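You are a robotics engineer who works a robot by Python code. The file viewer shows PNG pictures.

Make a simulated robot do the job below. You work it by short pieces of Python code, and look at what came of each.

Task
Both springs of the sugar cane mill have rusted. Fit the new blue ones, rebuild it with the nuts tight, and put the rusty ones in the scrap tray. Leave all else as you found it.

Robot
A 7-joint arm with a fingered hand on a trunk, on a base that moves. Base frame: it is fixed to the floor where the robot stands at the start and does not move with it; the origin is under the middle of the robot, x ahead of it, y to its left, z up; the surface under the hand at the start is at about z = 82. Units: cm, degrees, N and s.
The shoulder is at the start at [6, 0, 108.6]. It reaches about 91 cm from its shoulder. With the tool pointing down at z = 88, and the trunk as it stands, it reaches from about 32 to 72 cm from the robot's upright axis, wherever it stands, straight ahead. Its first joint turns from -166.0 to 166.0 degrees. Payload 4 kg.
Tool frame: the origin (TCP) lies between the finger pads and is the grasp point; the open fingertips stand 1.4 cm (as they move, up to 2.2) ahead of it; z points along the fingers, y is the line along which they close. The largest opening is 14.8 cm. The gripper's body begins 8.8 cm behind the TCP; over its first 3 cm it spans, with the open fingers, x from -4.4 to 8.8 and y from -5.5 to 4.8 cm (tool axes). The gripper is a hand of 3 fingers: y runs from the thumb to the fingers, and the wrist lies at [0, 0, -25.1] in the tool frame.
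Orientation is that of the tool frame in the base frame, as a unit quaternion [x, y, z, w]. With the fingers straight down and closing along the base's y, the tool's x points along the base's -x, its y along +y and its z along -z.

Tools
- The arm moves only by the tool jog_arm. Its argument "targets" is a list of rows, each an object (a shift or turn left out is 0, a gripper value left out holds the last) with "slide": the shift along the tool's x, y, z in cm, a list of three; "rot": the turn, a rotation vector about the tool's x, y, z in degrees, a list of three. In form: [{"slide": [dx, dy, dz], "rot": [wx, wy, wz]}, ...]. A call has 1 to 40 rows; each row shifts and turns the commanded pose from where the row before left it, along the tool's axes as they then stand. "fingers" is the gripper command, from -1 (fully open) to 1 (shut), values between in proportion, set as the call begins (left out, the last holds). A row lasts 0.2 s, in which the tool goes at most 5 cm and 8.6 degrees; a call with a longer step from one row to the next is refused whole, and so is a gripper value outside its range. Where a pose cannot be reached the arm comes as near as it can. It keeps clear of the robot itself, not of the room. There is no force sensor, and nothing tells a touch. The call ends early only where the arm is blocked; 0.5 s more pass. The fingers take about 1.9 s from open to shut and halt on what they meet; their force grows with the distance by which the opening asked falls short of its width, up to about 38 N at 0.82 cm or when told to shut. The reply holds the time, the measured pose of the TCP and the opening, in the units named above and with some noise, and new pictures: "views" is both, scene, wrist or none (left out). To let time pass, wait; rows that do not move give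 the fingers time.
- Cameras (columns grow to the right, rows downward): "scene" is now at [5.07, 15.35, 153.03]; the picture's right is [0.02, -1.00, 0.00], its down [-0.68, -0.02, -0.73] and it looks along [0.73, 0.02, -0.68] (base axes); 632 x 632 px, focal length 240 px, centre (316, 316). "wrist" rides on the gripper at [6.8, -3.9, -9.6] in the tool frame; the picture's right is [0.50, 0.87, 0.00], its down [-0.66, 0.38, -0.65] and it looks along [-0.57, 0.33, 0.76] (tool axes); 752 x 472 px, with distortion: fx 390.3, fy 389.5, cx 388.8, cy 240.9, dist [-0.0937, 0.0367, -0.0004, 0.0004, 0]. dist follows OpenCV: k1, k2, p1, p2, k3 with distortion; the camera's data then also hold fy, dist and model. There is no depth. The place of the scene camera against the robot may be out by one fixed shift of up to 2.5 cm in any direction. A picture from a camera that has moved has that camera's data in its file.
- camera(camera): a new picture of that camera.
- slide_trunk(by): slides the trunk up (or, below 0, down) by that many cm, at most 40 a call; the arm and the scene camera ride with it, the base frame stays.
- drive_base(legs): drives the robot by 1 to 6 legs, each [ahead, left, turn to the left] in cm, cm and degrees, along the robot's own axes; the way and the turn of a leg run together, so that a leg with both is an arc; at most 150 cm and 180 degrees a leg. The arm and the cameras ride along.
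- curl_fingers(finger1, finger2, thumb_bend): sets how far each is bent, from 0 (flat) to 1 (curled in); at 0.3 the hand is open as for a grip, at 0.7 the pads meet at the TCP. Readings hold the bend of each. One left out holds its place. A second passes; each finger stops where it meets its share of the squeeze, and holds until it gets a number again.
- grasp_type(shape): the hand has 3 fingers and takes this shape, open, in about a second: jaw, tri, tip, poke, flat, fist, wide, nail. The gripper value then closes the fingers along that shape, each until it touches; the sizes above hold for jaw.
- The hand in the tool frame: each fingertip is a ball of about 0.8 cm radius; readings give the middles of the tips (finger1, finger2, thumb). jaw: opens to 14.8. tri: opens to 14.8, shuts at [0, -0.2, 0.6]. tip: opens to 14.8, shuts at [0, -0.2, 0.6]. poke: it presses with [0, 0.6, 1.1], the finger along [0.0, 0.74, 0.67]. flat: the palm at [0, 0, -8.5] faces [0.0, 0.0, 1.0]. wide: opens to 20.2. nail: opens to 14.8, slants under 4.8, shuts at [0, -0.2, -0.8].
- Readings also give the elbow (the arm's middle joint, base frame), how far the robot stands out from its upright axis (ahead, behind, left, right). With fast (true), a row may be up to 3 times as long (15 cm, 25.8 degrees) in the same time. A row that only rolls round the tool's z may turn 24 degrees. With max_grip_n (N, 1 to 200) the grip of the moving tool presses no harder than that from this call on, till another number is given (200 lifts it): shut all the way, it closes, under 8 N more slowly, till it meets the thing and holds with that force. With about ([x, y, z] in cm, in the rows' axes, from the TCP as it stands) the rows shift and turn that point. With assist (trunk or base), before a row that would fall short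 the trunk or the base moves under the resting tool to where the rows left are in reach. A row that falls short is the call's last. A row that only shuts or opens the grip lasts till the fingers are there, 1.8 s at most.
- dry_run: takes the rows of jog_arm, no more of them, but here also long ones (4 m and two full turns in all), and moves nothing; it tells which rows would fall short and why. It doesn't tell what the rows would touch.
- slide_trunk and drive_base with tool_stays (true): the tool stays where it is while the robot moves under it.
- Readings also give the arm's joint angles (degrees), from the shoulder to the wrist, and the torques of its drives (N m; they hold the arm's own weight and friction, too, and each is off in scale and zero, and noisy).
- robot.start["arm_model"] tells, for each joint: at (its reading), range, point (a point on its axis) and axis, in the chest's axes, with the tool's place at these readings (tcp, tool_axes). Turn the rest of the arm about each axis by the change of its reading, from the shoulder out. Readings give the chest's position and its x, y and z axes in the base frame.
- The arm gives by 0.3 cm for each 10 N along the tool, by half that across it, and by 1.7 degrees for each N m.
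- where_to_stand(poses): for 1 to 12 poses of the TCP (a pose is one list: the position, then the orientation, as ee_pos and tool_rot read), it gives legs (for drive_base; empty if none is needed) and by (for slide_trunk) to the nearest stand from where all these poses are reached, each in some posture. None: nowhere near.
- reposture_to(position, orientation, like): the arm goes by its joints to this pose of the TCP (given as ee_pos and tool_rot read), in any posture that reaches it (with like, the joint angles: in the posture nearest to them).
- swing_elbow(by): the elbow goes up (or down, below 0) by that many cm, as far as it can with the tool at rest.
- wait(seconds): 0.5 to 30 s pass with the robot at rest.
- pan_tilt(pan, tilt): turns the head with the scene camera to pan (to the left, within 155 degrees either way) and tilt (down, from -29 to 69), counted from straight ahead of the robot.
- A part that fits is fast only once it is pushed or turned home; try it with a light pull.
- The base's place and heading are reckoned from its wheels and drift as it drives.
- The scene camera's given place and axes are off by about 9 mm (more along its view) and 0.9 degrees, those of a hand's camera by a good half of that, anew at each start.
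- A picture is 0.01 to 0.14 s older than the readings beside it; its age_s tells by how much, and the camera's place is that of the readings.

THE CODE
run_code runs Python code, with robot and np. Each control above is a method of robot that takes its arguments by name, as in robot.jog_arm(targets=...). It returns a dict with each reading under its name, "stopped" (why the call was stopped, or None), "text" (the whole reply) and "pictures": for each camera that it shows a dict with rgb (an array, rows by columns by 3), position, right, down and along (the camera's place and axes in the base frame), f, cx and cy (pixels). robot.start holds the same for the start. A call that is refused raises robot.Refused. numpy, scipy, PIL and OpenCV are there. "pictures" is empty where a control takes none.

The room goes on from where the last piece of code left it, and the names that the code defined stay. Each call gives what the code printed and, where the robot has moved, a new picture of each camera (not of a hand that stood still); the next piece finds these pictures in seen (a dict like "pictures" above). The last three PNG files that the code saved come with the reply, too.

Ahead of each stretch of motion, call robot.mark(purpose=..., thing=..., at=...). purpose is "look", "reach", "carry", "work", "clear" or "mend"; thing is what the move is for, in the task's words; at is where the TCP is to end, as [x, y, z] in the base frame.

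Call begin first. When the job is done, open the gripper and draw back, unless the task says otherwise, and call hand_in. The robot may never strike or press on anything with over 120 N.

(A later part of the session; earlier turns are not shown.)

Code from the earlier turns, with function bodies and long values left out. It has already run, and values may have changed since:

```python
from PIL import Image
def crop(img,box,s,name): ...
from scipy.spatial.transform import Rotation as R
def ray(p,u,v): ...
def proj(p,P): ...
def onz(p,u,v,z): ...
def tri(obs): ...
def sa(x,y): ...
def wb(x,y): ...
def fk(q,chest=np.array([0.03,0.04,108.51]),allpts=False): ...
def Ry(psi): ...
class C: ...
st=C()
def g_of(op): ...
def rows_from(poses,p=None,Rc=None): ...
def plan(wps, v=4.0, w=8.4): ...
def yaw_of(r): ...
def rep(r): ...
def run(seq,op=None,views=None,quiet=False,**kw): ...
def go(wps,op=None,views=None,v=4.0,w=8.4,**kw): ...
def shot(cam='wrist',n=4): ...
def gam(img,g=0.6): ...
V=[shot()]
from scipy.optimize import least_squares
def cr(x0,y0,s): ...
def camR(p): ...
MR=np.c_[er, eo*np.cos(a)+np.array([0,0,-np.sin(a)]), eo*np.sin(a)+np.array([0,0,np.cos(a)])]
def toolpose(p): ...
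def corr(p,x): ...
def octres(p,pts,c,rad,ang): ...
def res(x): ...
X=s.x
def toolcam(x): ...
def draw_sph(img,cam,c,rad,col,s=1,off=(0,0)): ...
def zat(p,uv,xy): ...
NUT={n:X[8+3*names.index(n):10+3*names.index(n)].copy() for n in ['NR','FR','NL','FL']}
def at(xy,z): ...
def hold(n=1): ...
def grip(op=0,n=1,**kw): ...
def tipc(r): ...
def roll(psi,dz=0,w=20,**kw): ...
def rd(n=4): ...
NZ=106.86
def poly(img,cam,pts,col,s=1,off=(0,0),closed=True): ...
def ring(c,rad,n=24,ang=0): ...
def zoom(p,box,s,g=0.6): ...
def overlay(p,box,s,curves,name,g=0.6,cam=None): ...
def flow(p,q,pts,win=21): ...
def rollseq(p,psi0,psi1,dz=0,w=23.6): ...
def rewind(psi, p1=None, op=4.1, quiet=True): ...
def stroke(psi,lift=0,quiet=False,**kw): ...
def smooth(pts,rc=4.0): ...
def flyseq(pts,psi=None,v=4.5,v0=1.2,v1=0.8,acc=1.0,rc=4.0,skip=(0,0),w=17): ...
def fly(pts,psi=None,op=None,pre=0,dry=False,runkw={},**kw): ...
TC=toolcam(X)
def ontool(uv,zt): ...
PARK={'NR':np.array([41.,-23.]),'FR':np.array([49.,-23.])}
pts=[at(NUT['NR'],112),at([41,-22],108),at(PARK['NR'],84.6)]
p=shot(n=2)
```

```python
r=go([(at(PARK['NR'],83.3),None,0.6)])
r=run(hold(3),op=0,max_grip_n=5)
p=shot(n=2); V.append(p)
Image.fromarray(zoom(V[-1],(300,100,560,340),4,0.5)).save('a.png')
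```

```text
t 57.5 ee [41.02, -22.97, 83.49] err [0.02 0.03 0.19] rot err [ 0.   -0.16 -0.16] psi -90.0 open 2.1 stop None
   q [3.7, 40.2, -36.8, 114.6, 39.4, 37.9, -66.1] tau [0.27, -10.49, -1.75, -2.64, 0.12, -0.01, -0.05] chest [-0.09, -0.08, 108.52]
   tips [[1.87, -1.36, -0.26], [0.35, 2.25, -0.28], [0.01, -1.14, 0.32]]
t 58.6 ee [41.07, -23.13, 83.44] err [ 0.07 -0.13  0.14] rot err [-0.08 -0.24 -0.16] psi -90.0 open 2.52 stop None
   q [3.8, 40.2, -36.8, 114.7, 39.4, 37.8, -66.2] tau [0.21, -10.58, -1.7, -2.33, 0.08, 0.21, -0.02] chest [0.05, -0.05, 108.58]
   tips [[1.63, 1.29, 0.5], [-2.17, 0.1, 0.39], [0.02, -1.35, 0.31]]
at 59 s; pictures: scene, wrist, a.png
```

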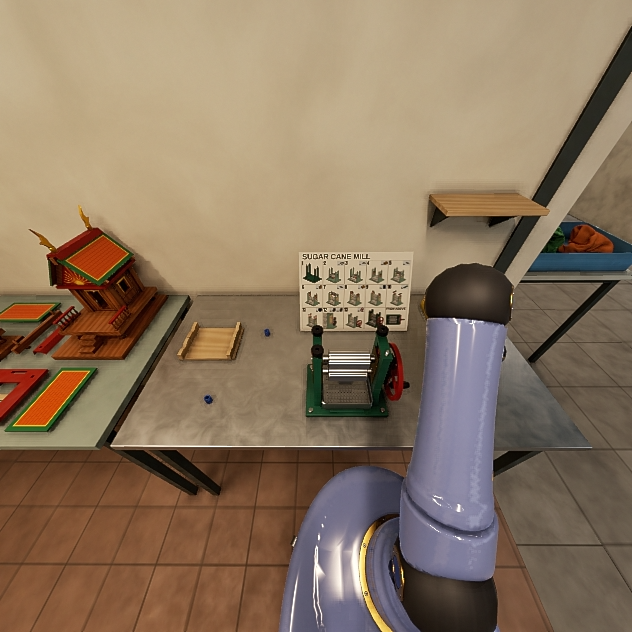

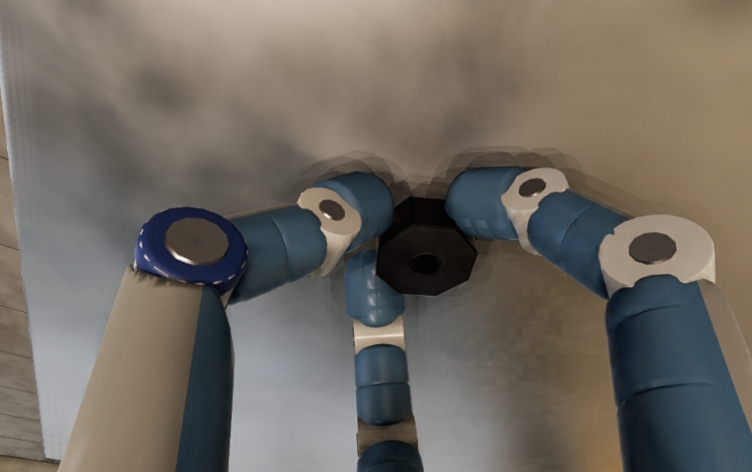

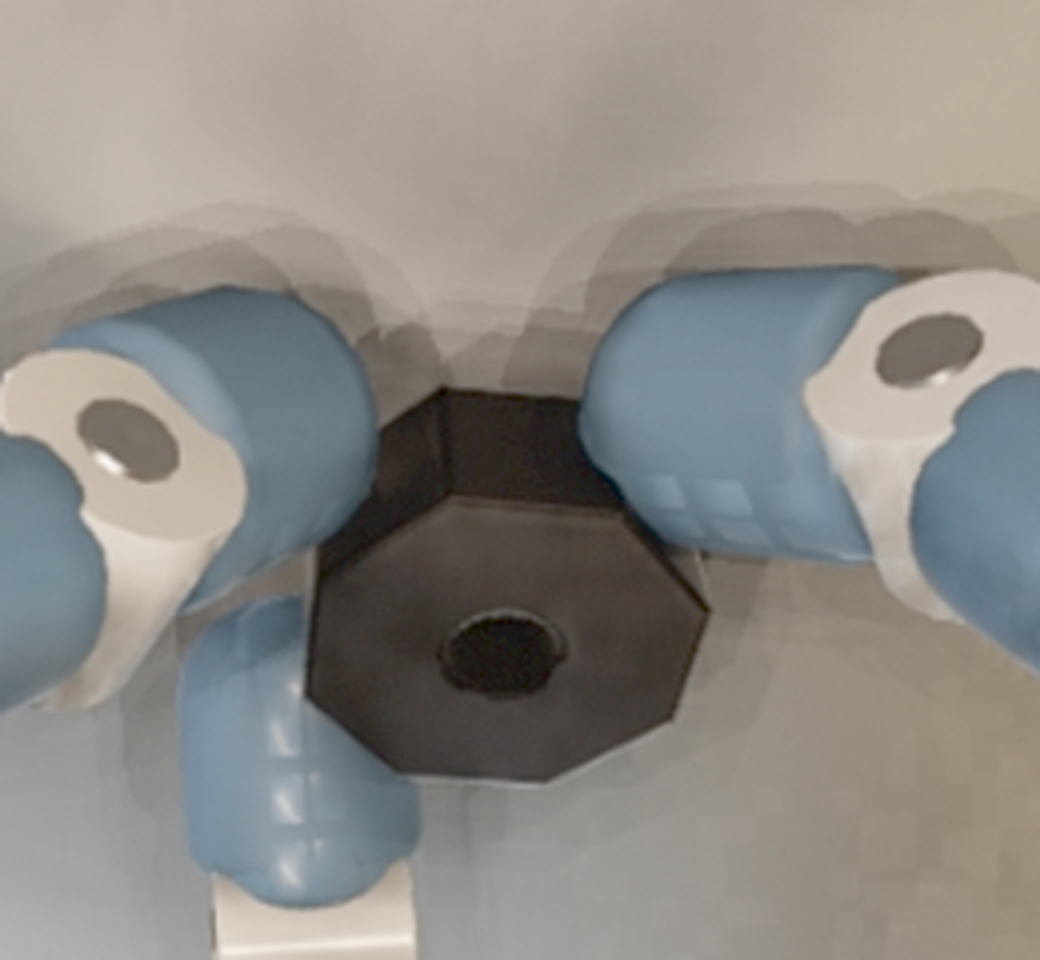

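```python
def fitoct(cam,pts,c0_,rad=1.6,fixz=False,tilt=False):
    best=None
    def f(x):
        c=np.array([x[0],x[1],c0_[2] if fixz else x[2]])
        vs=ring([0,0,0],rad,8,x[3])
        if tilt: vs=R.from_rotvec([x[4],x[5],0],degrees=True).apply(vs)
        uv=proj(cam,vs+c); out=[]
        for q in pts:
            d=uv-q; out+=list(d[np.argmin((d**2).sum(1))])
        return out+[(x[2]-c0_[2])*1e-3,x[4]*1e-3,x[5]*1e-3]
    for a0 in (0,15,30):
        s=least_squares(f,[*c0_,a0,0,0])
        if best is None or s.cost<best.cost: best=s
    return best.x, np.sqrt(2*best.cost/(2*len(pts)))
c=cr(300,100,4)
pts=[c(*q) for q in [(452,497),(623,513),(710,608),(673,719),(548,783),(400,775),(306,694),(318,575)]]
print(fitoct(TC,pts,(0,0.8,-0.7),tilt=True)); print(fitoct(corr(V[-1],X),pts,(42,-23,84)))
robot.mark(purpose='clear',thing='near right nut',at=[41,-23,88])
r=run(hold(1),op=5.6)
p=shot(n=2); V.append(p)
Image.fromarray(zoom(V[-1],(300,100,560,340),4,0.5)).save('a.png')
```

```text
(array([-0.32,  0.88, -0.89, 43.36,  0.04,  0.25]), np.float64(0.31192896469743453))
(array([ 41.74, -23.39,  84.3 ,   1.35,   0.  ,   0.  ]), np.float64(0.3276071224319565))
t 60.3 ee [41.01, -23.0, 83.42] err [0.01 0.   0.12] rot err [ 0.   -0.49 -0.16] psi -90.0 open 6.31 stop None
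   q [3.8, 40.2, -36.7, 114.7, 39.5, 37.8, -66.3] tau [0.81, -11.01, -2.45, -2.05, -0.14, -0.02, 0.01] chest [0.05, -0.03, 108.6]
   tips [[3.78, 2.15, 0.6], [-3.6, 2.18, 0.67], [0.09, -3.58, 0.58]]
at 60 s; pictures: scene, wrist, a.png
```

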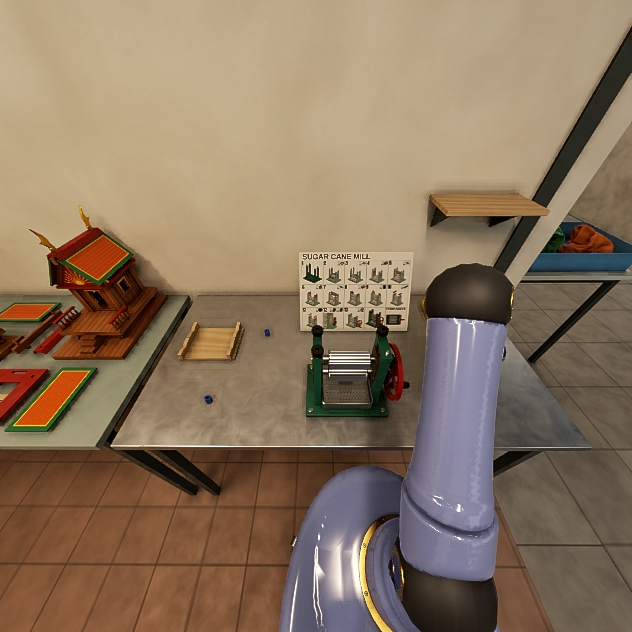

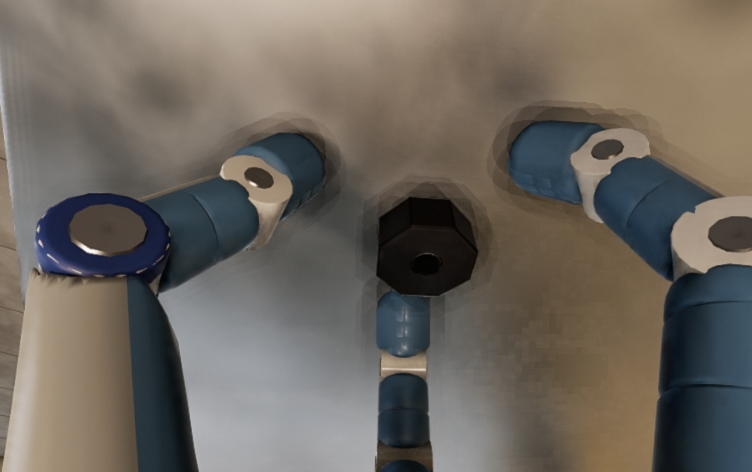

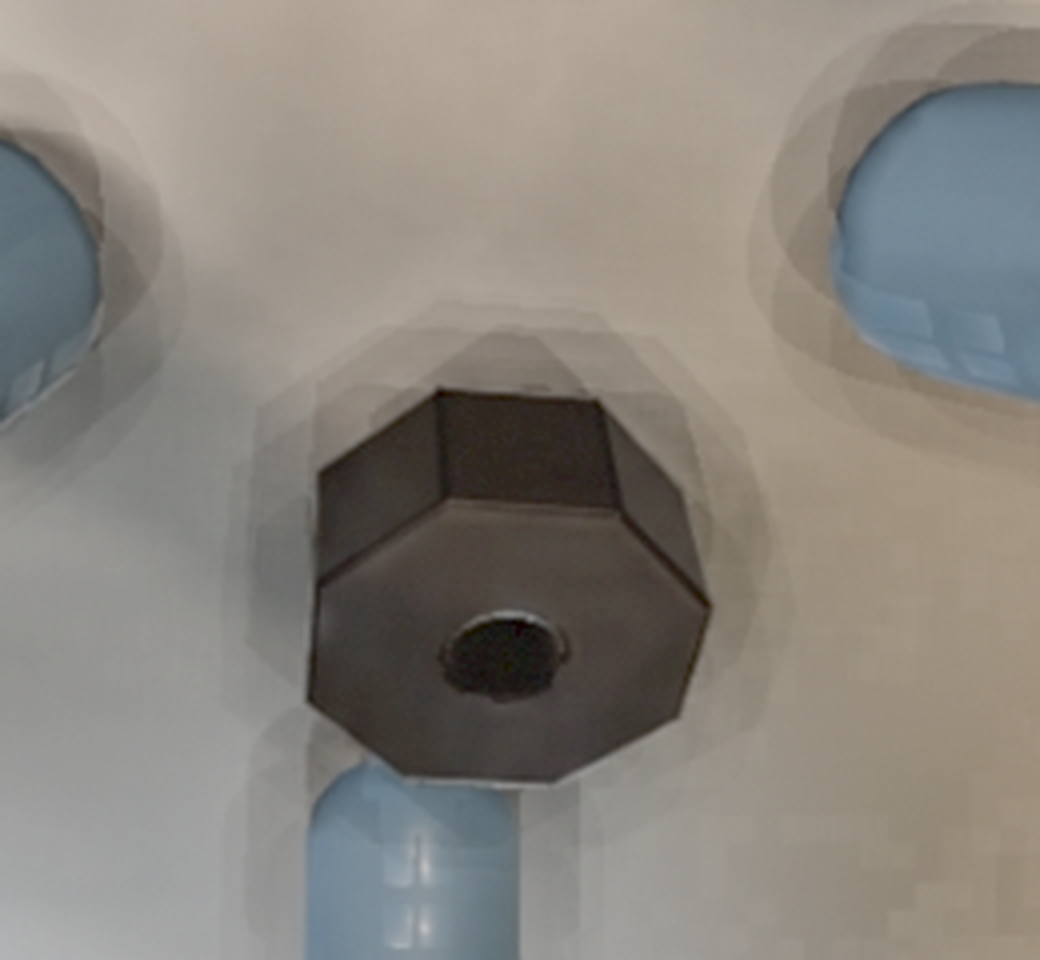

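```python
PARK['NR']=np.array([41.74,-23.39])
robot.mark(purpose='reach',thing='far right nut',at=list(at(NUT['FR'],106.7)))
pts=[at([41,-23],95),at([46,-17],111),at(NUT['FR'],111.5),at(NUT['FR'],109.3)]
fly(pts,-261.6,skip=(4,2),dry=True)
r=fly(pts,-261.6,skip=(4,2),op=4.3,runkw=dict(max_grip_n=200))
p=shot(); V.append(p)
overlay(p,(270,100,570,340),4,[ring(at(NUT['FR'],NZ),1.6,8,0.9)],'a.png')
```

```text
every row is in reach
fingertips at the last pose, as now bent (base frame): [[48.1, -5.7, 108.7], [46.9, 1.3, 108.7], [53.1, -1.4, 108.7]]
t 63.7 ee [49.56, -1.91, 109.32] err [-0.02  0.02  0.02] rot err [ 0.09 -0.07 -0.21] psi -261.6 open 4.2 stop None
   q [-52.4, 54.5, -100.3, 93.4, 53.8, 96.2, 125.4] tau [0.01, -12.15, -6.58, -3.71, -0.04, -0.11, -0.04] chest [0.11, 0.04, 108.56]
   tips [[2.54, 1.58, 0.6], [-2.49, 1.5, 0.63], [-0.02, -2.89, 0.58]]
at 64 s; pictures: scene, wrist, a.png
```

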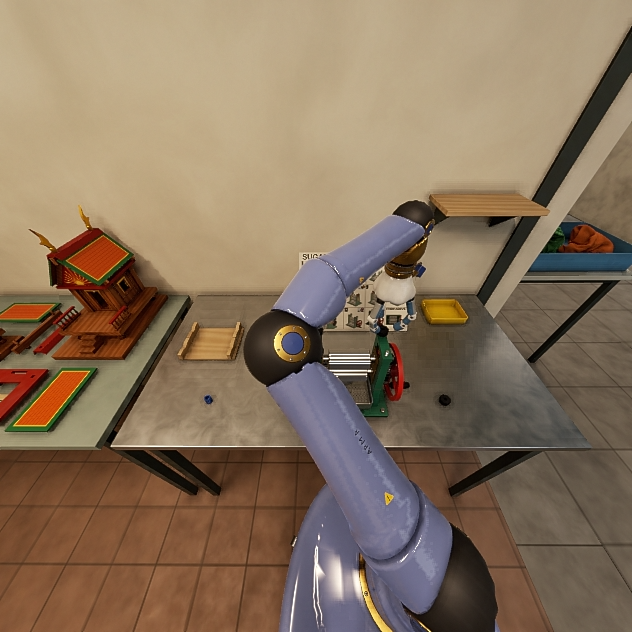

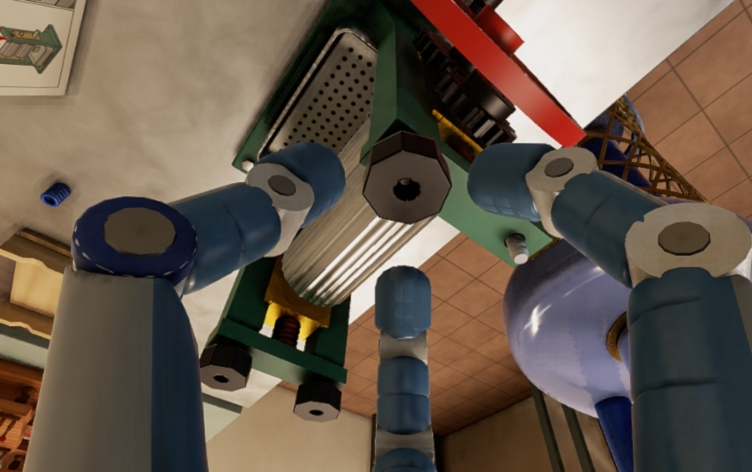

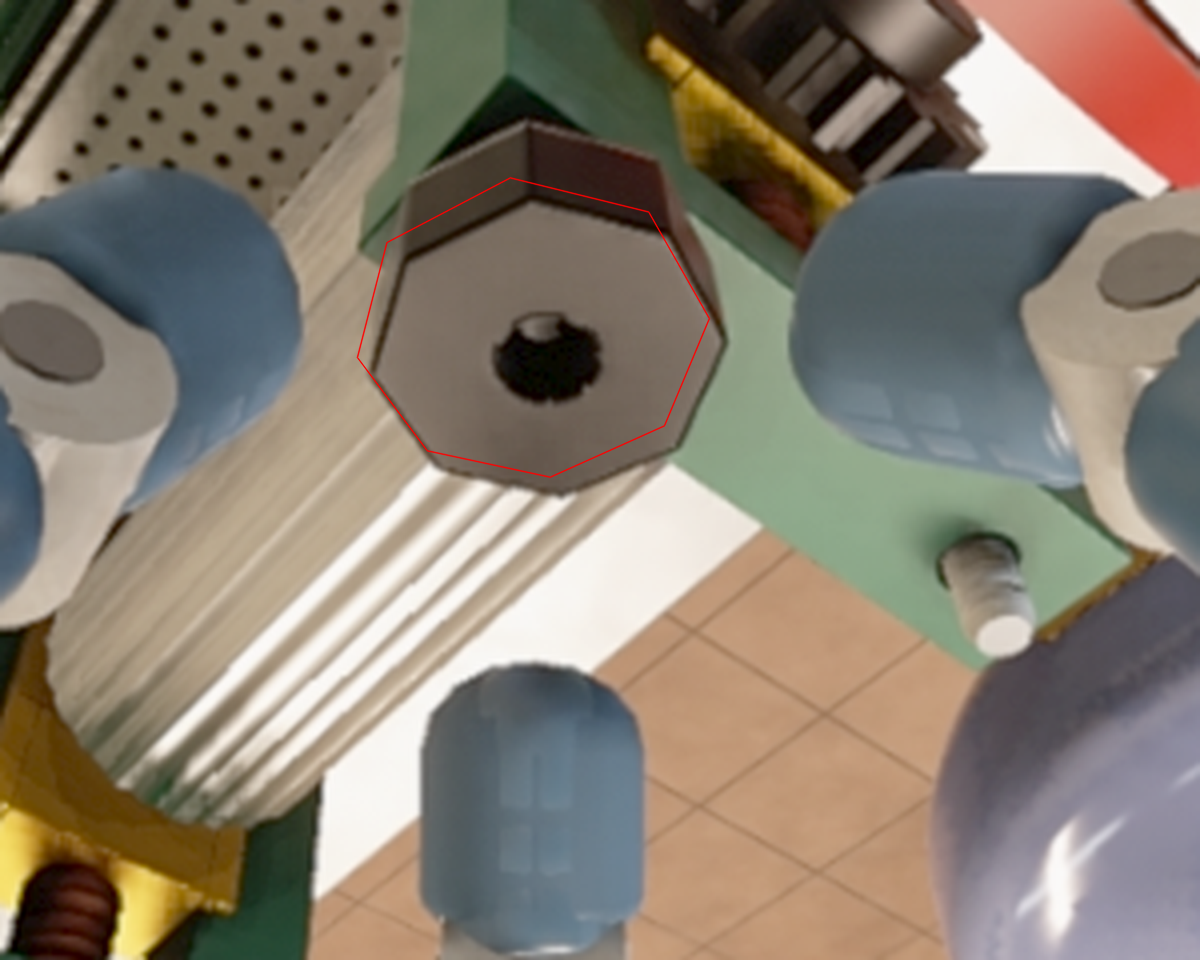

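```python
print(st.last['elbow'], [l for l in st.last['text'].split('\n') if 'allow' in l])
c=cr(270,100,4)
pts=[c(*q) for q in [(532,195),(666,234),(726,341),(680,448),(561,495),(439,469),(375,374),(405,258)]]
p=V[-1]; pc=corr(p,X)
print(fitoct(TC,pts,(0,0,2.4))); print(fitoct(pc,pts,(49.5,-1.9,106.8)))
t,Rt=toolpose(p); print(t-st.p)
print('stud top',zat(pc,c(1004,635),NUT['NR']+[-0.1,0.1]),'hole',zat(pc,c(979,562),NUT['NR']+[-0.1,0.1]))
Image.fromarray(zoom(p,(480,210,560,280),14,0.8)).save('a.png')
Image.fromarray(zoom(p,(30,165,90,220),14,0.8)).save('b.png')
Image.fromarray(zoom(p,(190,260,370,430),6,0.6)).save('c.png')
```

```text
[25.21, 19.2, 129.04] ["joints allow a turn about the tool's z of: [50.0, -330.0]"]
(array([-0.05,  0.15,  2.3 ,  8.43,  0.  ,  0.  ]), np.float64(0.3945682791947434))
(array([ 49.4 ,  -1.94, 107.02,  44.82,   0.  ,   0.  ]), np.float64(0.37598959245725944))
[-0.03 -0.04  0.03]
stud top [ 42.66  -1.9  106.2 ] hole [ 42.66  -1.91 104.95]
at 64 s; pictures: a.png, b.png, c.png
```

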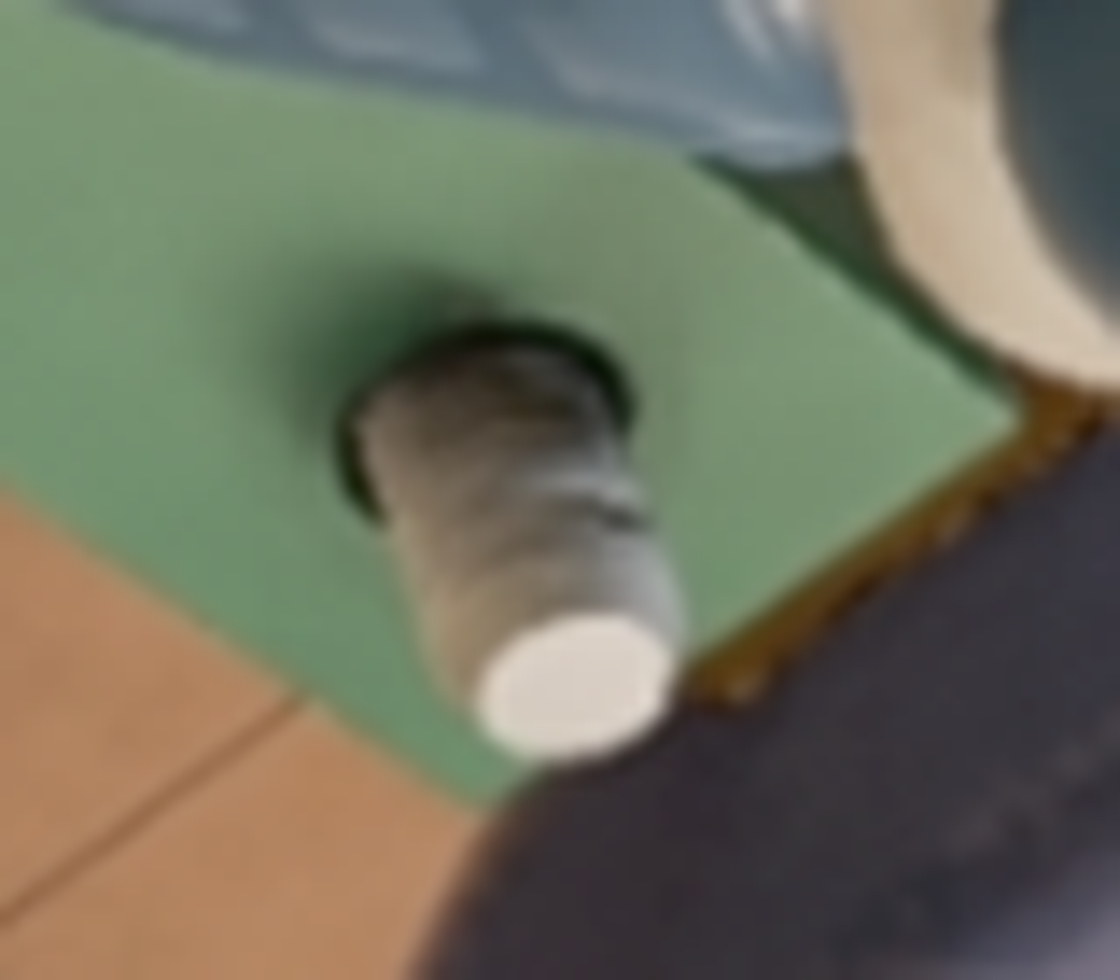

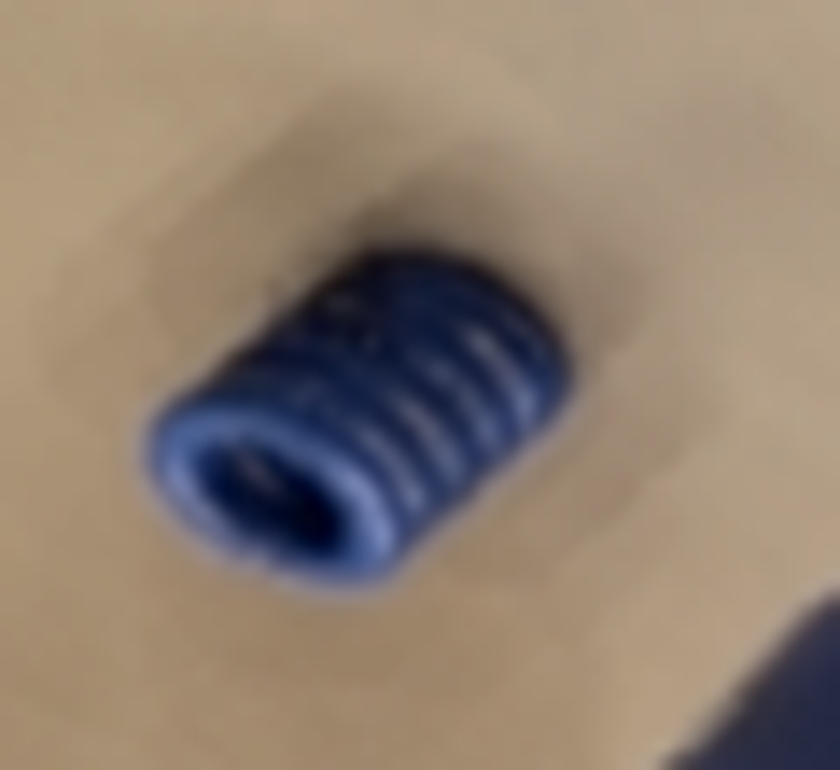

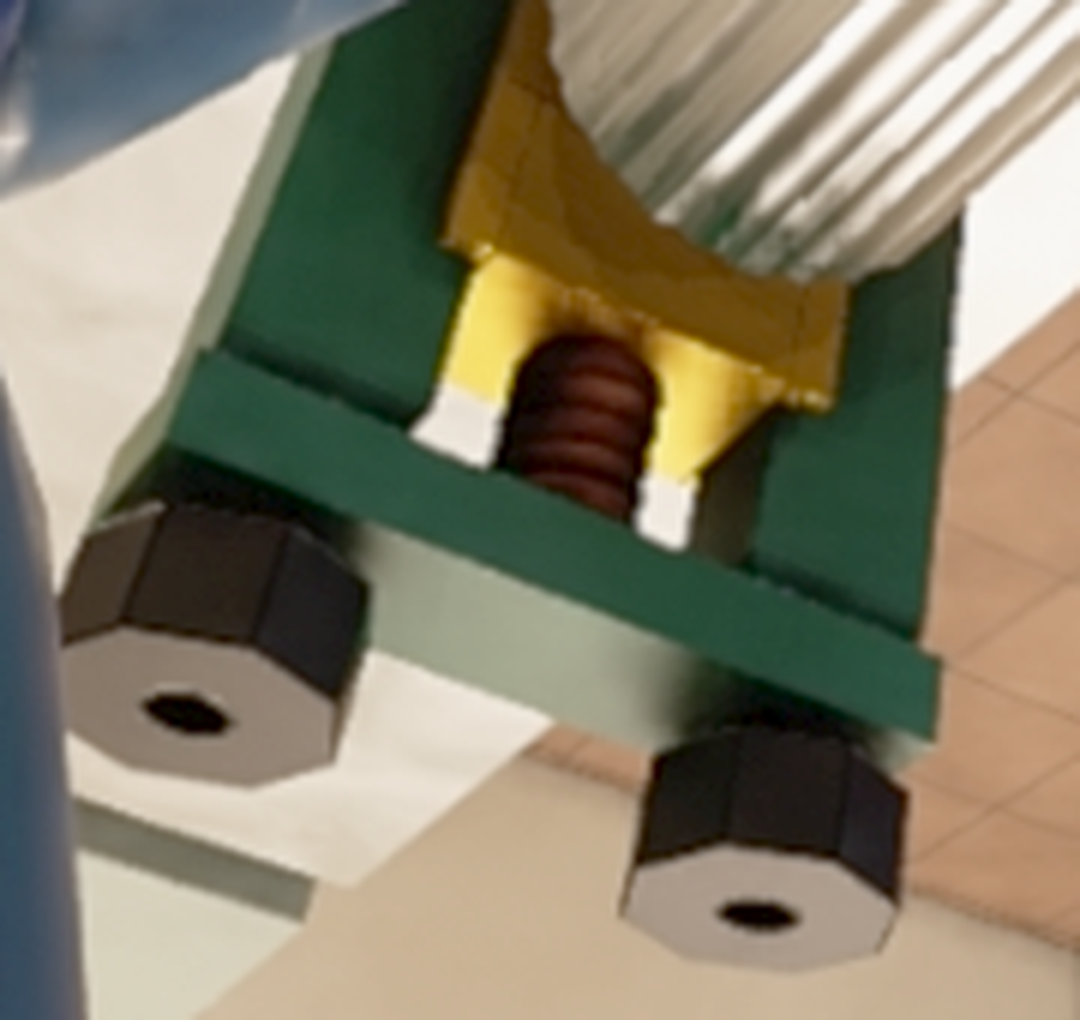

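```python
NUT['FR']=np.array([49.47,-1.91]); NUT['NR']=np.array([42.75,-1.87])
r=go([(at(NUT['FR'],106.65),-276.6,0.9)],quiet=True)
robot.mark(purpose='work',thing='far right nut',at=list(st.p))
r=stroke(53.4,lift=0.0,max_grip_n=200); print(r['elbow'])
r=rewind(-276.6,at(NUT['FR'],106.76),quiet=False); print(r['elbow'])
r=stroke(53.4,lift=0.0,max_grip_n=10); print(r['elbow'])
p=shot(n=2); V.append(p)
```

```text
t 69.1 ee [49.31, -1.95, 106.61] err [-0.16 -0.04 -0.04] rot err [-0.05 -0.15  0.35] psi 53.4 open 2.58 stop None
   q [-25.7, 17.0, -34.7, 97.0, 10.2, 69.1, -155.2] tau [-1.14, -10.46, 0.16, -6.54, 0.67, 0.23, -0.03] chest [-0.01, -0.01, 108.47]
   tips [[1.66, 0.88, 0.46], [-1.8, 1.0, 0.48], [-0.04, -1.74, 0.59]]
[18.49, 3.6, 139.94]
t 73.6 ee [49.33, -1.85, 106.73] err [-0.14  0.06 -0.03] rot err [-0.26 -0.23 -0.21] psi -276.6 open 4.03 stop None
   q [-52.9, 58.2, -100.7, 97.1, 57.0, 94.9, 137.9] tau [0.59, -12.27, -6.39, -3.75, -0.04, -0.03, -0.03] chest [-0.03, 0.03, 108.5]
   tips [[2.55, 1.39, 0.62], [-2.54, 1.41, 0.58], [-0.06, -2.79, 0.56]]
[25.72, 20.29, 126.81]
t 77.4 ee [49.33, -1.86, 106.78] err [-0.14  0.05  0.02] rot err [-0.36  0.2  -0.01] psi 53.4 open 2.41 stop None
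   q [-25.9, 17.0, -34.6, 96.7, 9.9, 69.5, -154.4] tau [-0.67, -10.33, -1.35, -5.76, 0.22, -0.13, 0.02] chest [-0.02, 0.03, 108.51]
   tips [[1.77, 1.03, 0.53], [-1.75, 1.08, 0.49], [0.01, -2.01, 0.57]]
[18.28, 3.5, 139.96]
at 77 s; pictures: scene, wrist
```

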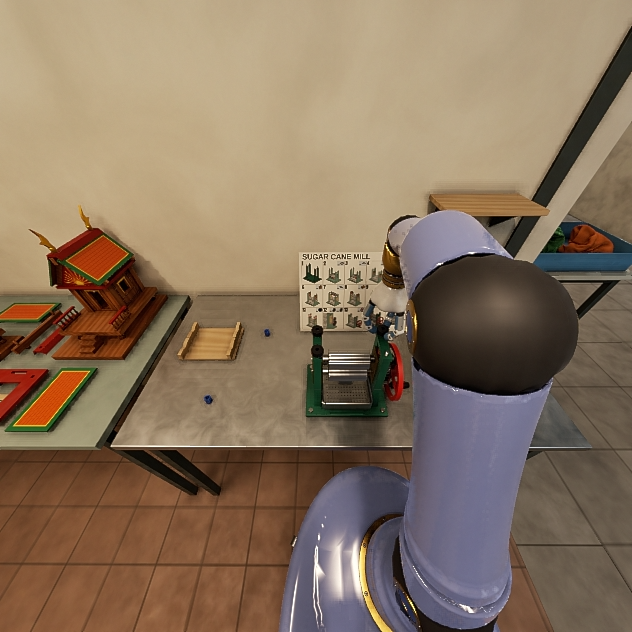

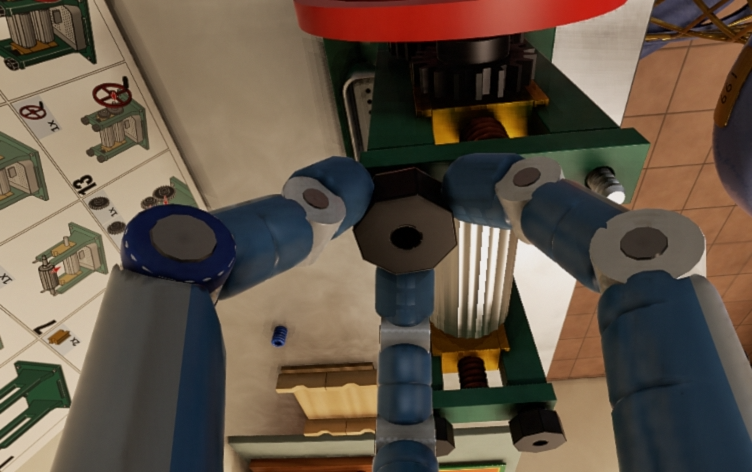

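```python
for k in (2,3):
    r=rewind(-276.6,at(NUT['FR'],106.65+0.115*k))
    r=stroke(53.4,lift=0.05,max_grip_n=10)
r=rewind(-156.6,at(NUT['FR'],106.65+0.115*4))
r=stroke(-21.6,lift=0.3,max_grip_n=7)
p=shot(n=2); V.append(p)
r=go([(st.p+[0,0,0.25],None)])
p=shot(n=2); V.append(p)
print(flow(V[-2],V[-1],[(407,236),(407,60),(300,120),(500,100)]))
```

```text
t 86.4 ee [49.54, -1.83, 106.86] err [ 0.07  0.08 -0.07] rot err [0.   0.   0.19] psi 53.4 open 2.74 stop None
   q [-25.3, 16.9, -34.0, 96.5, 10.0, 69.6, -154.6] tau [0.24, -10.6, -1.68, -4.9, -0.33, 0.47, -0.03] chest [-0.0, -0.0, 108.51]
   tips [[1.88, 1.02, 0.65], [-1.72, 0.99, 0.51], [0.09, -1.96, 0.51]]
t 95.4 ee [49.41, -1.9, 107.16] err [-0.06  0.01  0.11] rot err [-0.    0.26 -0.01] psi 53.4 open 2.68 stop None
   q [-26.8, 17.2, -36.0, 96.3, 10.6, 70.1, -155.0] tau [-0.46, -10.47, -1.5, -5.6, 0.16, -0.07, 0.0] chest [-0.02, -0.0, 108.54]
   tips [[1.84, 1.08, 0.55], [-1.8, 1.11, 0.53], [0.02, -2.06, 0.54]]
t 101.4 ee [49.5, -1.7, 107.46] err [0.03 0.21 0.05] rot err [-0.18  0.27  0.04] psi -21.6 open 2.76 stop None
   q [-35.3, 19.4, -47.2, 95.9, 14.7, 71.4, -83.5] tau [-0.32, -9.5, -2.28, -5.98, 0.08, 0.01, 0.03] chest [0.06, -0.03, 108.63]
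   tips [[1.83, 1.01, 0.6], [-1.83, 1.1, 0.54], [0.02, -2.06, 0.6]]
t 101.9 ee [49.48, -1.97, 107.58] err [ 0.01 -0.06 -0.08] rot err [-0.09  0.13 -0.19] psi -21.6 open 2.77 stop None
   q [-35.2, 19.4, -47.3, 95.6, 14.7, 71.7, -83.4] tau [0.02, -10.04, -2.3, -6.2, -0.07, 0.01, 0.07] chest [0.05, -0.03, 108.62]
   tips [[1.83, 1.01, 0.6], [-1.81, 1.12, 0.55], [0.02, -2.06, 0.6]]
[[ 0.72 -0.97]
 [-7.38 21.38]
 [ 2.46 -2.07]
 [ 0.8  -2.03]]
at 102 s; pictures: scene, wrist
```

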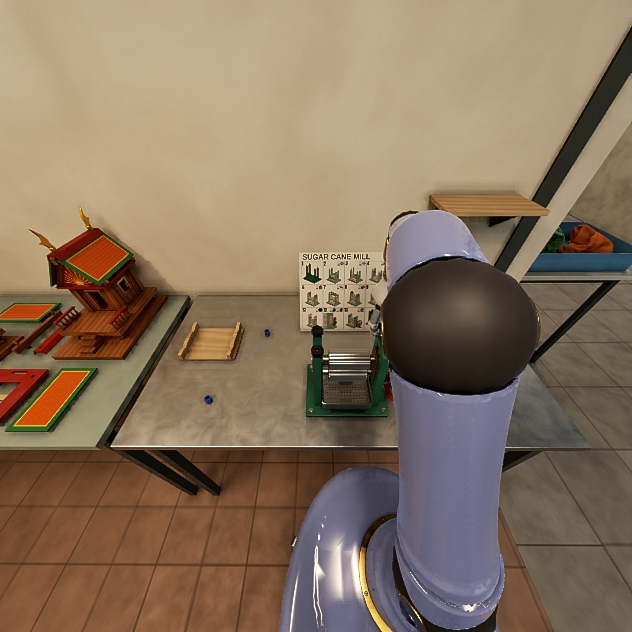

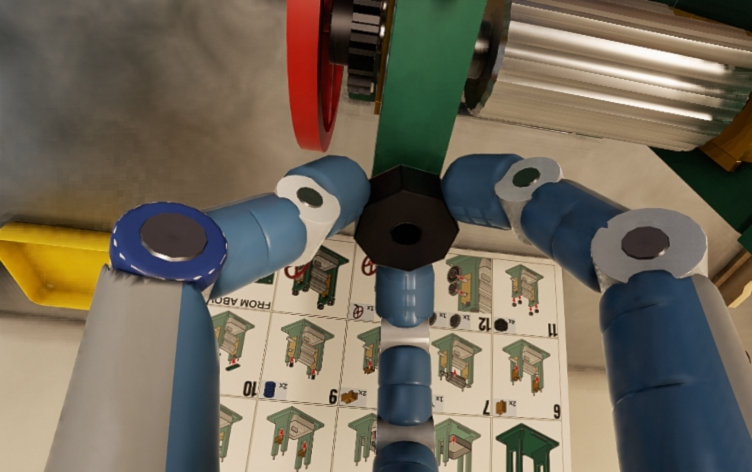

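```python
r=go([(st.p+[0,0,0.5],None)])
p=shot(n=2); V.append(p)
print(flow(V[-2],V[-1],[(405,233),(430,266),(300,120),(500,100)]))
Image.fromarray(np.hstack([zoom(q,(340,130,480,290),3.5,0.5) for q in V[-3:]])).save('a.png')
```

```text
t 102.5 ee [49.53, -1.99, 108.14] err [ 0.06 -0.08 -0.02] rot err [-0.09  0.13 -0.3 ] psi -21.6 open 2.77 stop None
   q [-35.2, 19.1, -47.3, 95.0, 14.5, 72.5, -83.1] tau [-0.27, -10.27, -2.09, -6.05, -0.1, 0.07, 0.05] chest [0.06, -0.03, 108.62]
   tips [[1.83, 1.01, 0.6], [-1.81, 1.12, 0.55], [0.02, -2.06, 0.6]]
[[ 0.04 -0.07]
 [ 0.15  0.05]
 [ 1.66 -3.74]
 [-4.72 -0.1 ]]
at 103 s; pictures: scene, wrist, a.png
```

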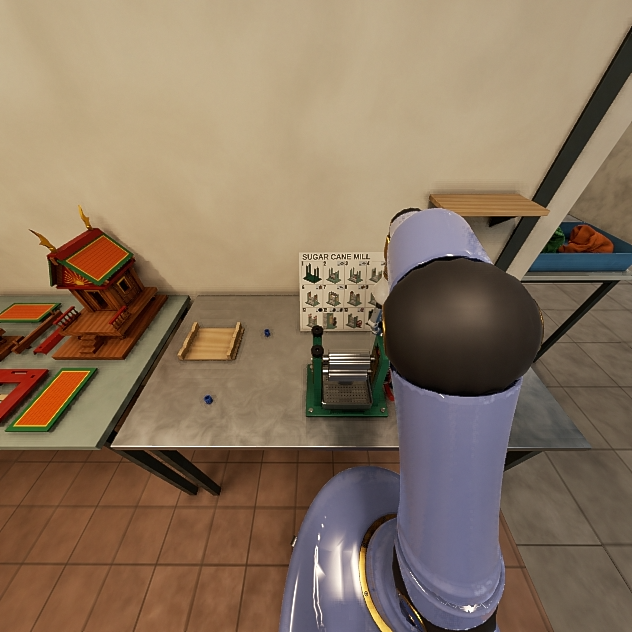

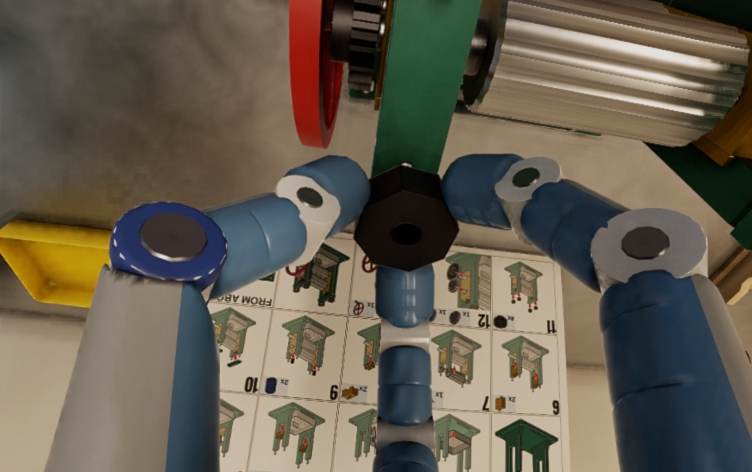

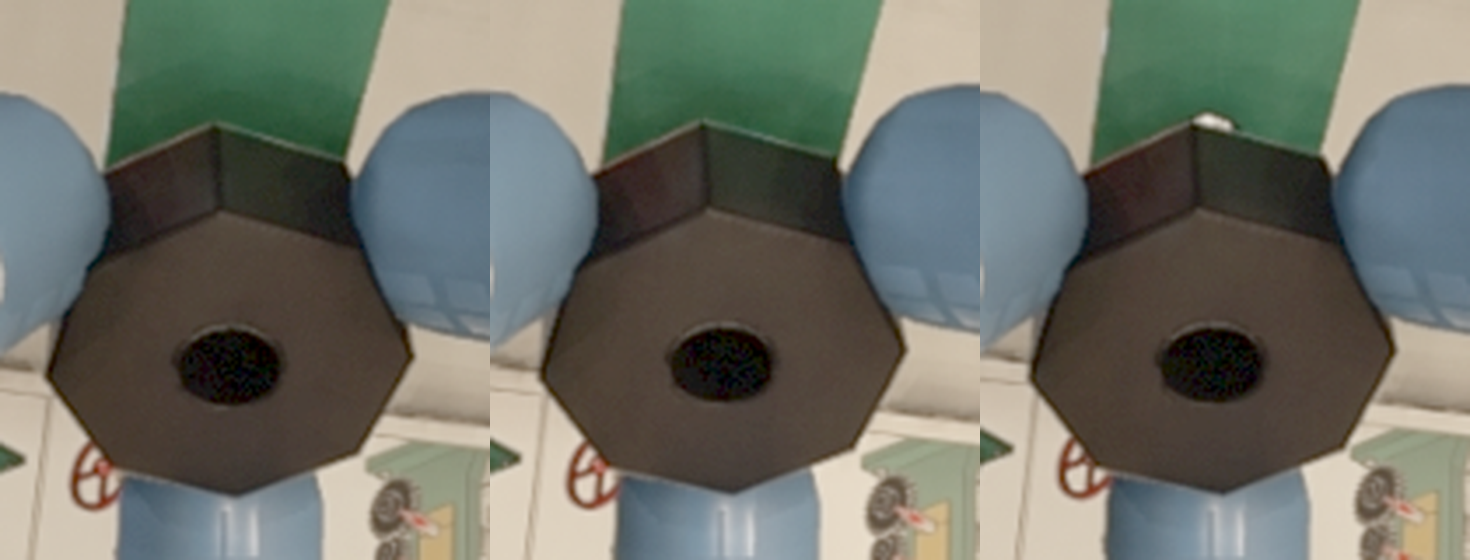

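```python
X=X[:6].copy(); X[:3]+=MR.T@np.array([0,0,0.25]); TC=toolcam(X); NZ=106.65
print('nut top in hand',zat(TC,(405.5,233),(0,0)))
robot.mark(purpose='carry',thing='far right nut',at=[49,-23,84])
pts=[at(NUT['FR'],112),at([49,-22],108),at(PARK['FR'],84.9)]
r=fly(pts,-60,skip=(3,3),v1=1.0)
p=shot(n=2); V.append(p)
r=go([(at(PARK['FR'],83.95),None,0.5)])
print(r['elbow'])
p=shot(n=2); V.append(p)
```

```text
nut top in hand [-0.01 -0.01 -0.07]
t 105.6 ee [49.01, -22.86, 84.73] err [ 0.01  0.14 -0.17] rot err [-0.14  0.21 -0.  ] psi -60.0 open 2.76 stop None
   q [-3.1, 49.6, -43.9, 98.3, 43.0, 50.4, -89.6] tau [-0.11, -15.1, -4.5, -3.86, -0.01, -0.07, -0.02] chest [0.06, -0.02, 108.6]
   tips [[1.83, 1.01, 0.6], [-1.9, 1.12, 0.5], [-0.01, -2.21, 0.57]]
t 106.3 ee [48.8, -22.87, 84.02] err [-0.2   0.13  0.07] rot err [-0.16 -0.04  0.16] psi -60.0 open 2.75 stop None
   q [-2.6, 50.3, -43.1, 98.5, 43.6, 49.4, -90.2] tau [0.14, -14.56, -3.91, -3.47, -0.08, -0.03, 0.03] chest [0.06, -0.04, 108.6]
   tips [[1.83, 1.01, 0.6], [-1.94, 1.04, 0.6], [-0.06, -2.18, 0.54]]
[33.67, -1.33, 128.2]
at 106 s; pictures: scene, wrist
```

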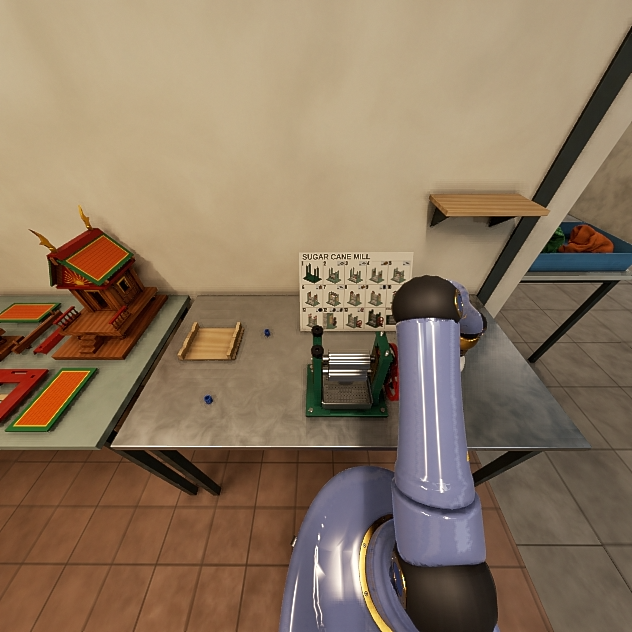

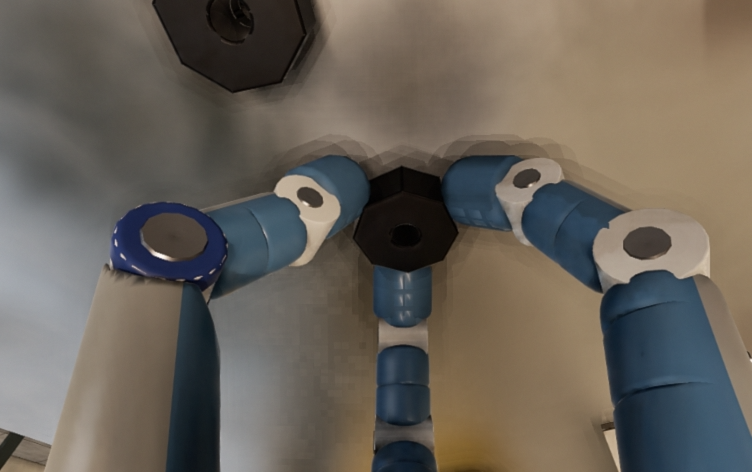

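```python
robot.mark(purpose='clear',thing='far right nut',at=[49,-23,90])
r=run(hold(1),op=4.6,quiet=True)
p=shot(n=2); V.append(p); PV={'FR':p}
robot.mark(purpose='reach',thing='right top bar',at=[46.1,-1.3,104.8])
pts=[at([49,-23],95),at([48,-17],110),at([46.1,-1.3],110.5),at([46.1,-1.3],108.6)]
r=fly(pts,-0.4,skip=(4,2),op=5.2)
p=shot(); V.append(p)
Image.fromarray(zoom(p,(200,20,620,340),3.4,0.65)).save('a.png')
```

```text
t 110.7 ee [46.05, -1.18, 108.56] err [-0.05  0.12 -0.04] rot err [-0.   -0.11 -0.29] psi -0.4 open 5.1 stop None
   q [-36.1, 10.8, -42.9, 101.8, 7.7, 70.4, -98.2] tau [0.56, -7.6, -0.98, -5.83, 0.02, -0.05, -0.02] chest [-0.03, -0.08, 108.48]
   tips [[2.9, 1.69, 0.59], [-2.84, 1.68, 0.63], [0.04, -3.45, 0.56]]
at 111 s; pictures: scene, wrist, a.png
```

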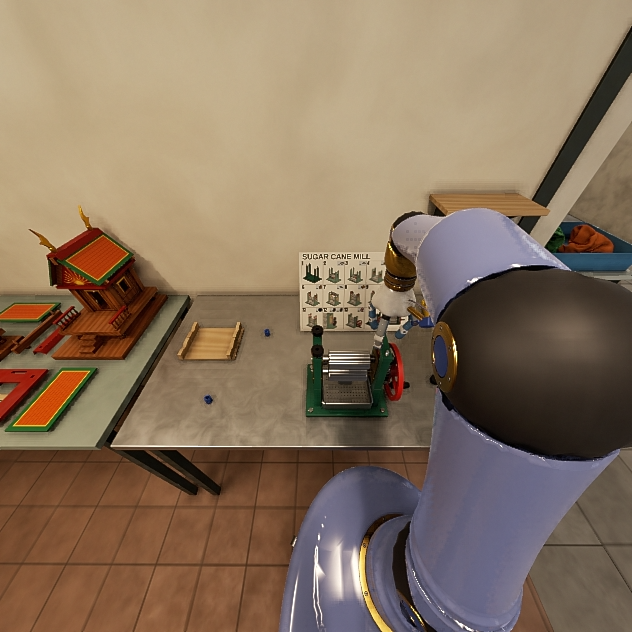

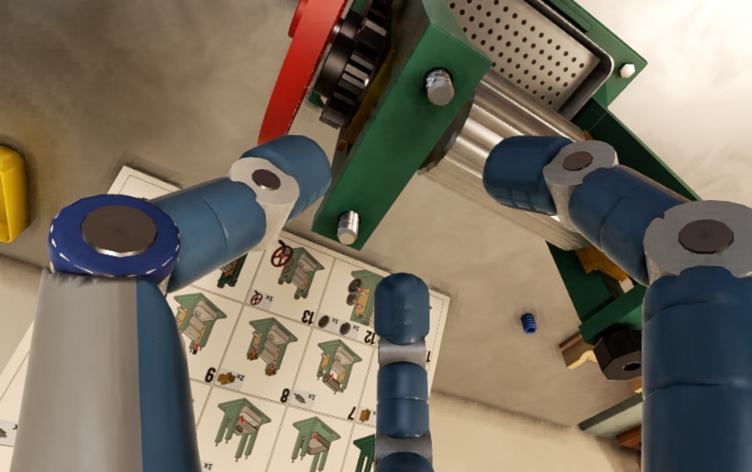

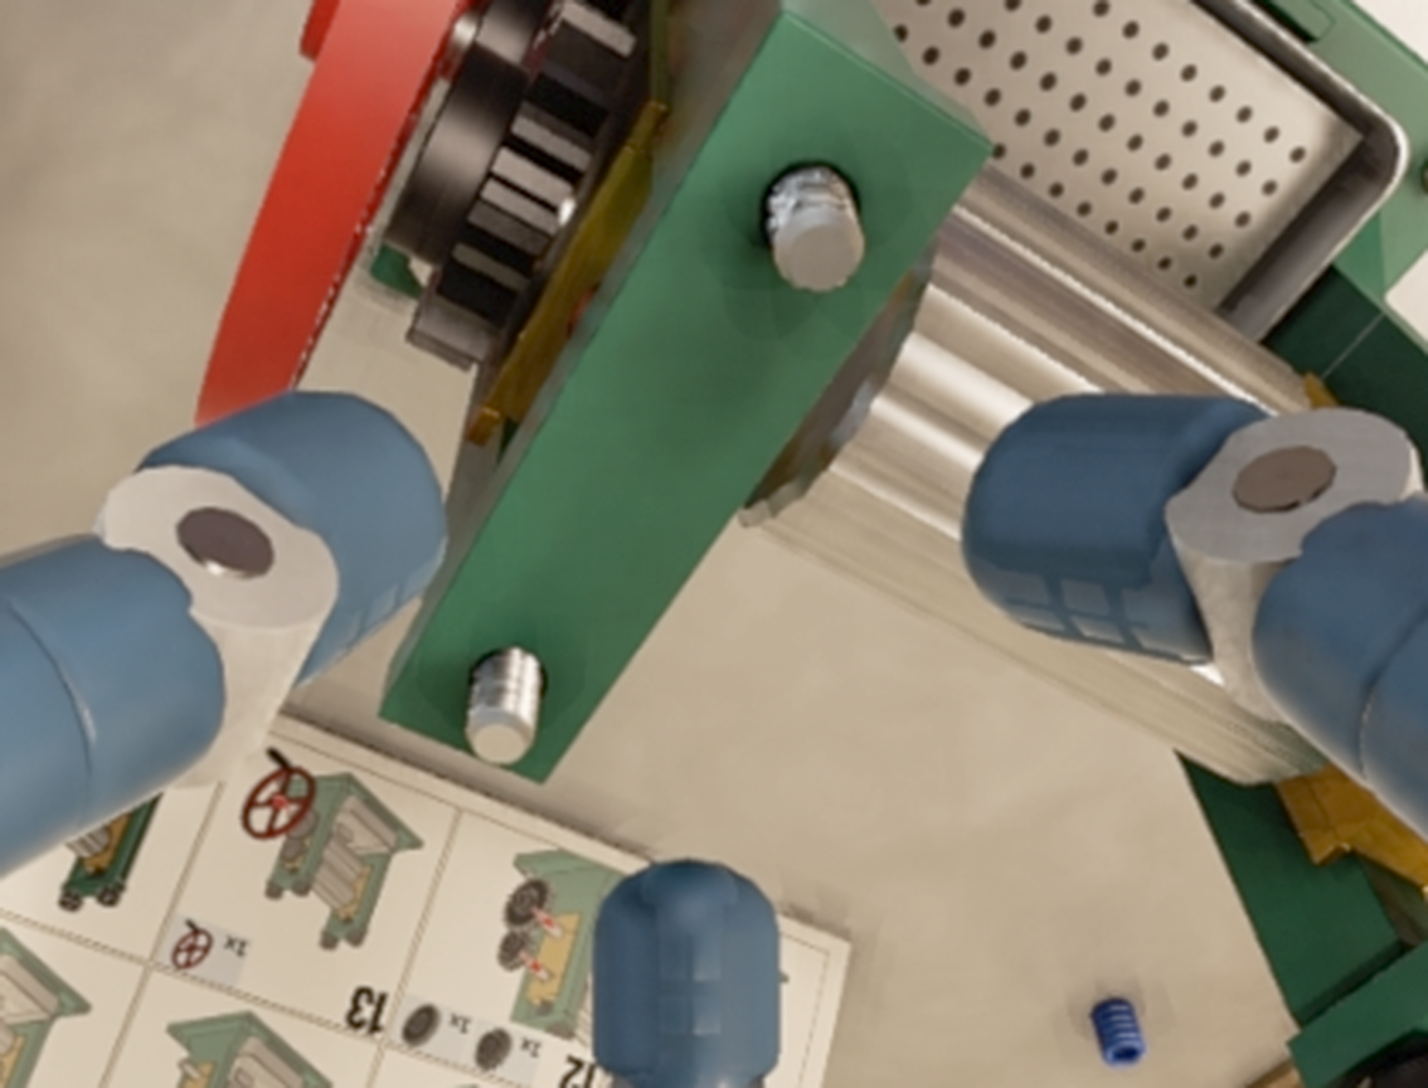

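```python
p=V[-1]; pc=corr(p,X); c=cr(200,20,3.4)
print(toolpose(p)[0]-st.p)
cor=[c(*q) for q in [(783,13),(991,149),(543,783),(382,716)]]
sN=c(818,256); sF=c(499,742); hN=c(810,212); hF=c(508,683)
for z in (104.5,104.65,104.8):
    P=np.array([onz(pc,*q,z) for q in cor]); print(z,P[:,:2].ravel(),'ctr',P.mean(0),'L',np.linalg.norm(P[0]-P[3]),'W',np.linalg.norm(P[0]-P[1]),np.linalg.norm(P[2]-P[3]),onz(pc,*hN,z),onz(pc,*hF,z))
for z in (105.8,106,106.2): print(onz(pc,*sN,z),onz(pc,*sF,z))
c2_=cr(270,100,4)
pF=[q for q in V if abs(q['cmd'][0][2]-109.3)<.01][0]
print(tri([(pc,*sN),(corr(pF,X),*c2_(1004,635))]),tri([(pc,*hN),(corr(pF,X),*c2_(979,562))]))
print('far spring top',tri([(pc,*c(1126,1052)),(corr(pF,X),*cr(30,165,14)(275,495))]))
```

```text
[ 0.04 -0.07  0.08]
104.5 [41.41 -3.17 41.42 -0.75 51.07 -0.8  51.05 -3.18] ctr [ 46.24  -1.98 104.5 ] L 9.645485688698889 W 2.4256544164396066 2.380519998289267 [ 42.82  -1.94 104.5 ] [ 49.74  -1.97 104.5 ]
104.65 [41.39 -3.2  41.4  -0.8  50.95 -0.85 50.93 -3.21] ctr [ 46.17  -2.01 104.65] L 9.53783989282836 W 2.3985835660343837 2.353952858170883 [ 42.79  -1.98 104.65] [ 49.62  -2.01 104.65]
104.8 [41.37 -3.22 41.38 -0.85 50.82 -0.91 50.8  -3.23] ctr [ 46.09  -2.05 104.8 ] L 9.430194096957853 W 2.3715127156291635 2.3273857180524993 [ 42.75  -2.02 104.8 ] [ 49.51  -2.05 104.8 ]
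[ 42.82  -1.99 105.8 ] [ 49.63  -2.02 105.8 ]
[ 42.77  -2.05 106.  ] [ 49.47  -2.07 106.  ]
[ 42.72  -2.11 106.2 ] [ 49.31  -2.13 106.2 ]
(array([ 42.77,  -2.01, 106.06]), [0.055795926318223214, 0.0557959263182226]) (array([ 42.76,  -1.99, 104.81]), [0.02786045026932579, 0.027860450269327784])
far spring top (array([70.57, 35.61, 83.56]), [0.02488051905117868, 0.02488051905116908])
at 111 s; pictures: none, as the robot has not moved
```

```python
r=go([(at([46.12,-1.33],104.8),None,1.0)],quiet=True)
r=run(hold(2),op=0,max_grip_n=6)
p=shot(); V.append(p)
Image.fromarray(zoom(p,(200,20,620,380),3,0.65)).save('a.png')
Image.fromarray(zoom(PV['FR'],(130,0,500,300),3.5,0.5)).save('b.png')
```

```text
t 113.5 ee [46.11, -1.25, 104.75] err [-0.01  0.08 -0.05] rot err [-0.11 -0.11 -0.29] psi -0.4 open 2.91 stop None
   q [-34.6, 13.1, -41.8, 106.5, 9.7, 63.9, -100.0] tau [1.01, -8.58, -2.16, -5.5, -0.46, 0.13, 0.02] chest [-0.02, -0.06, 108.47]
   tips [[2.14, 1.3, 0.62], [-1.31, 1.09, 0.91], [-0.01, -2.62, 0.51]]
at 113 s; pictures: scene, wrist, a.png, b.png
```

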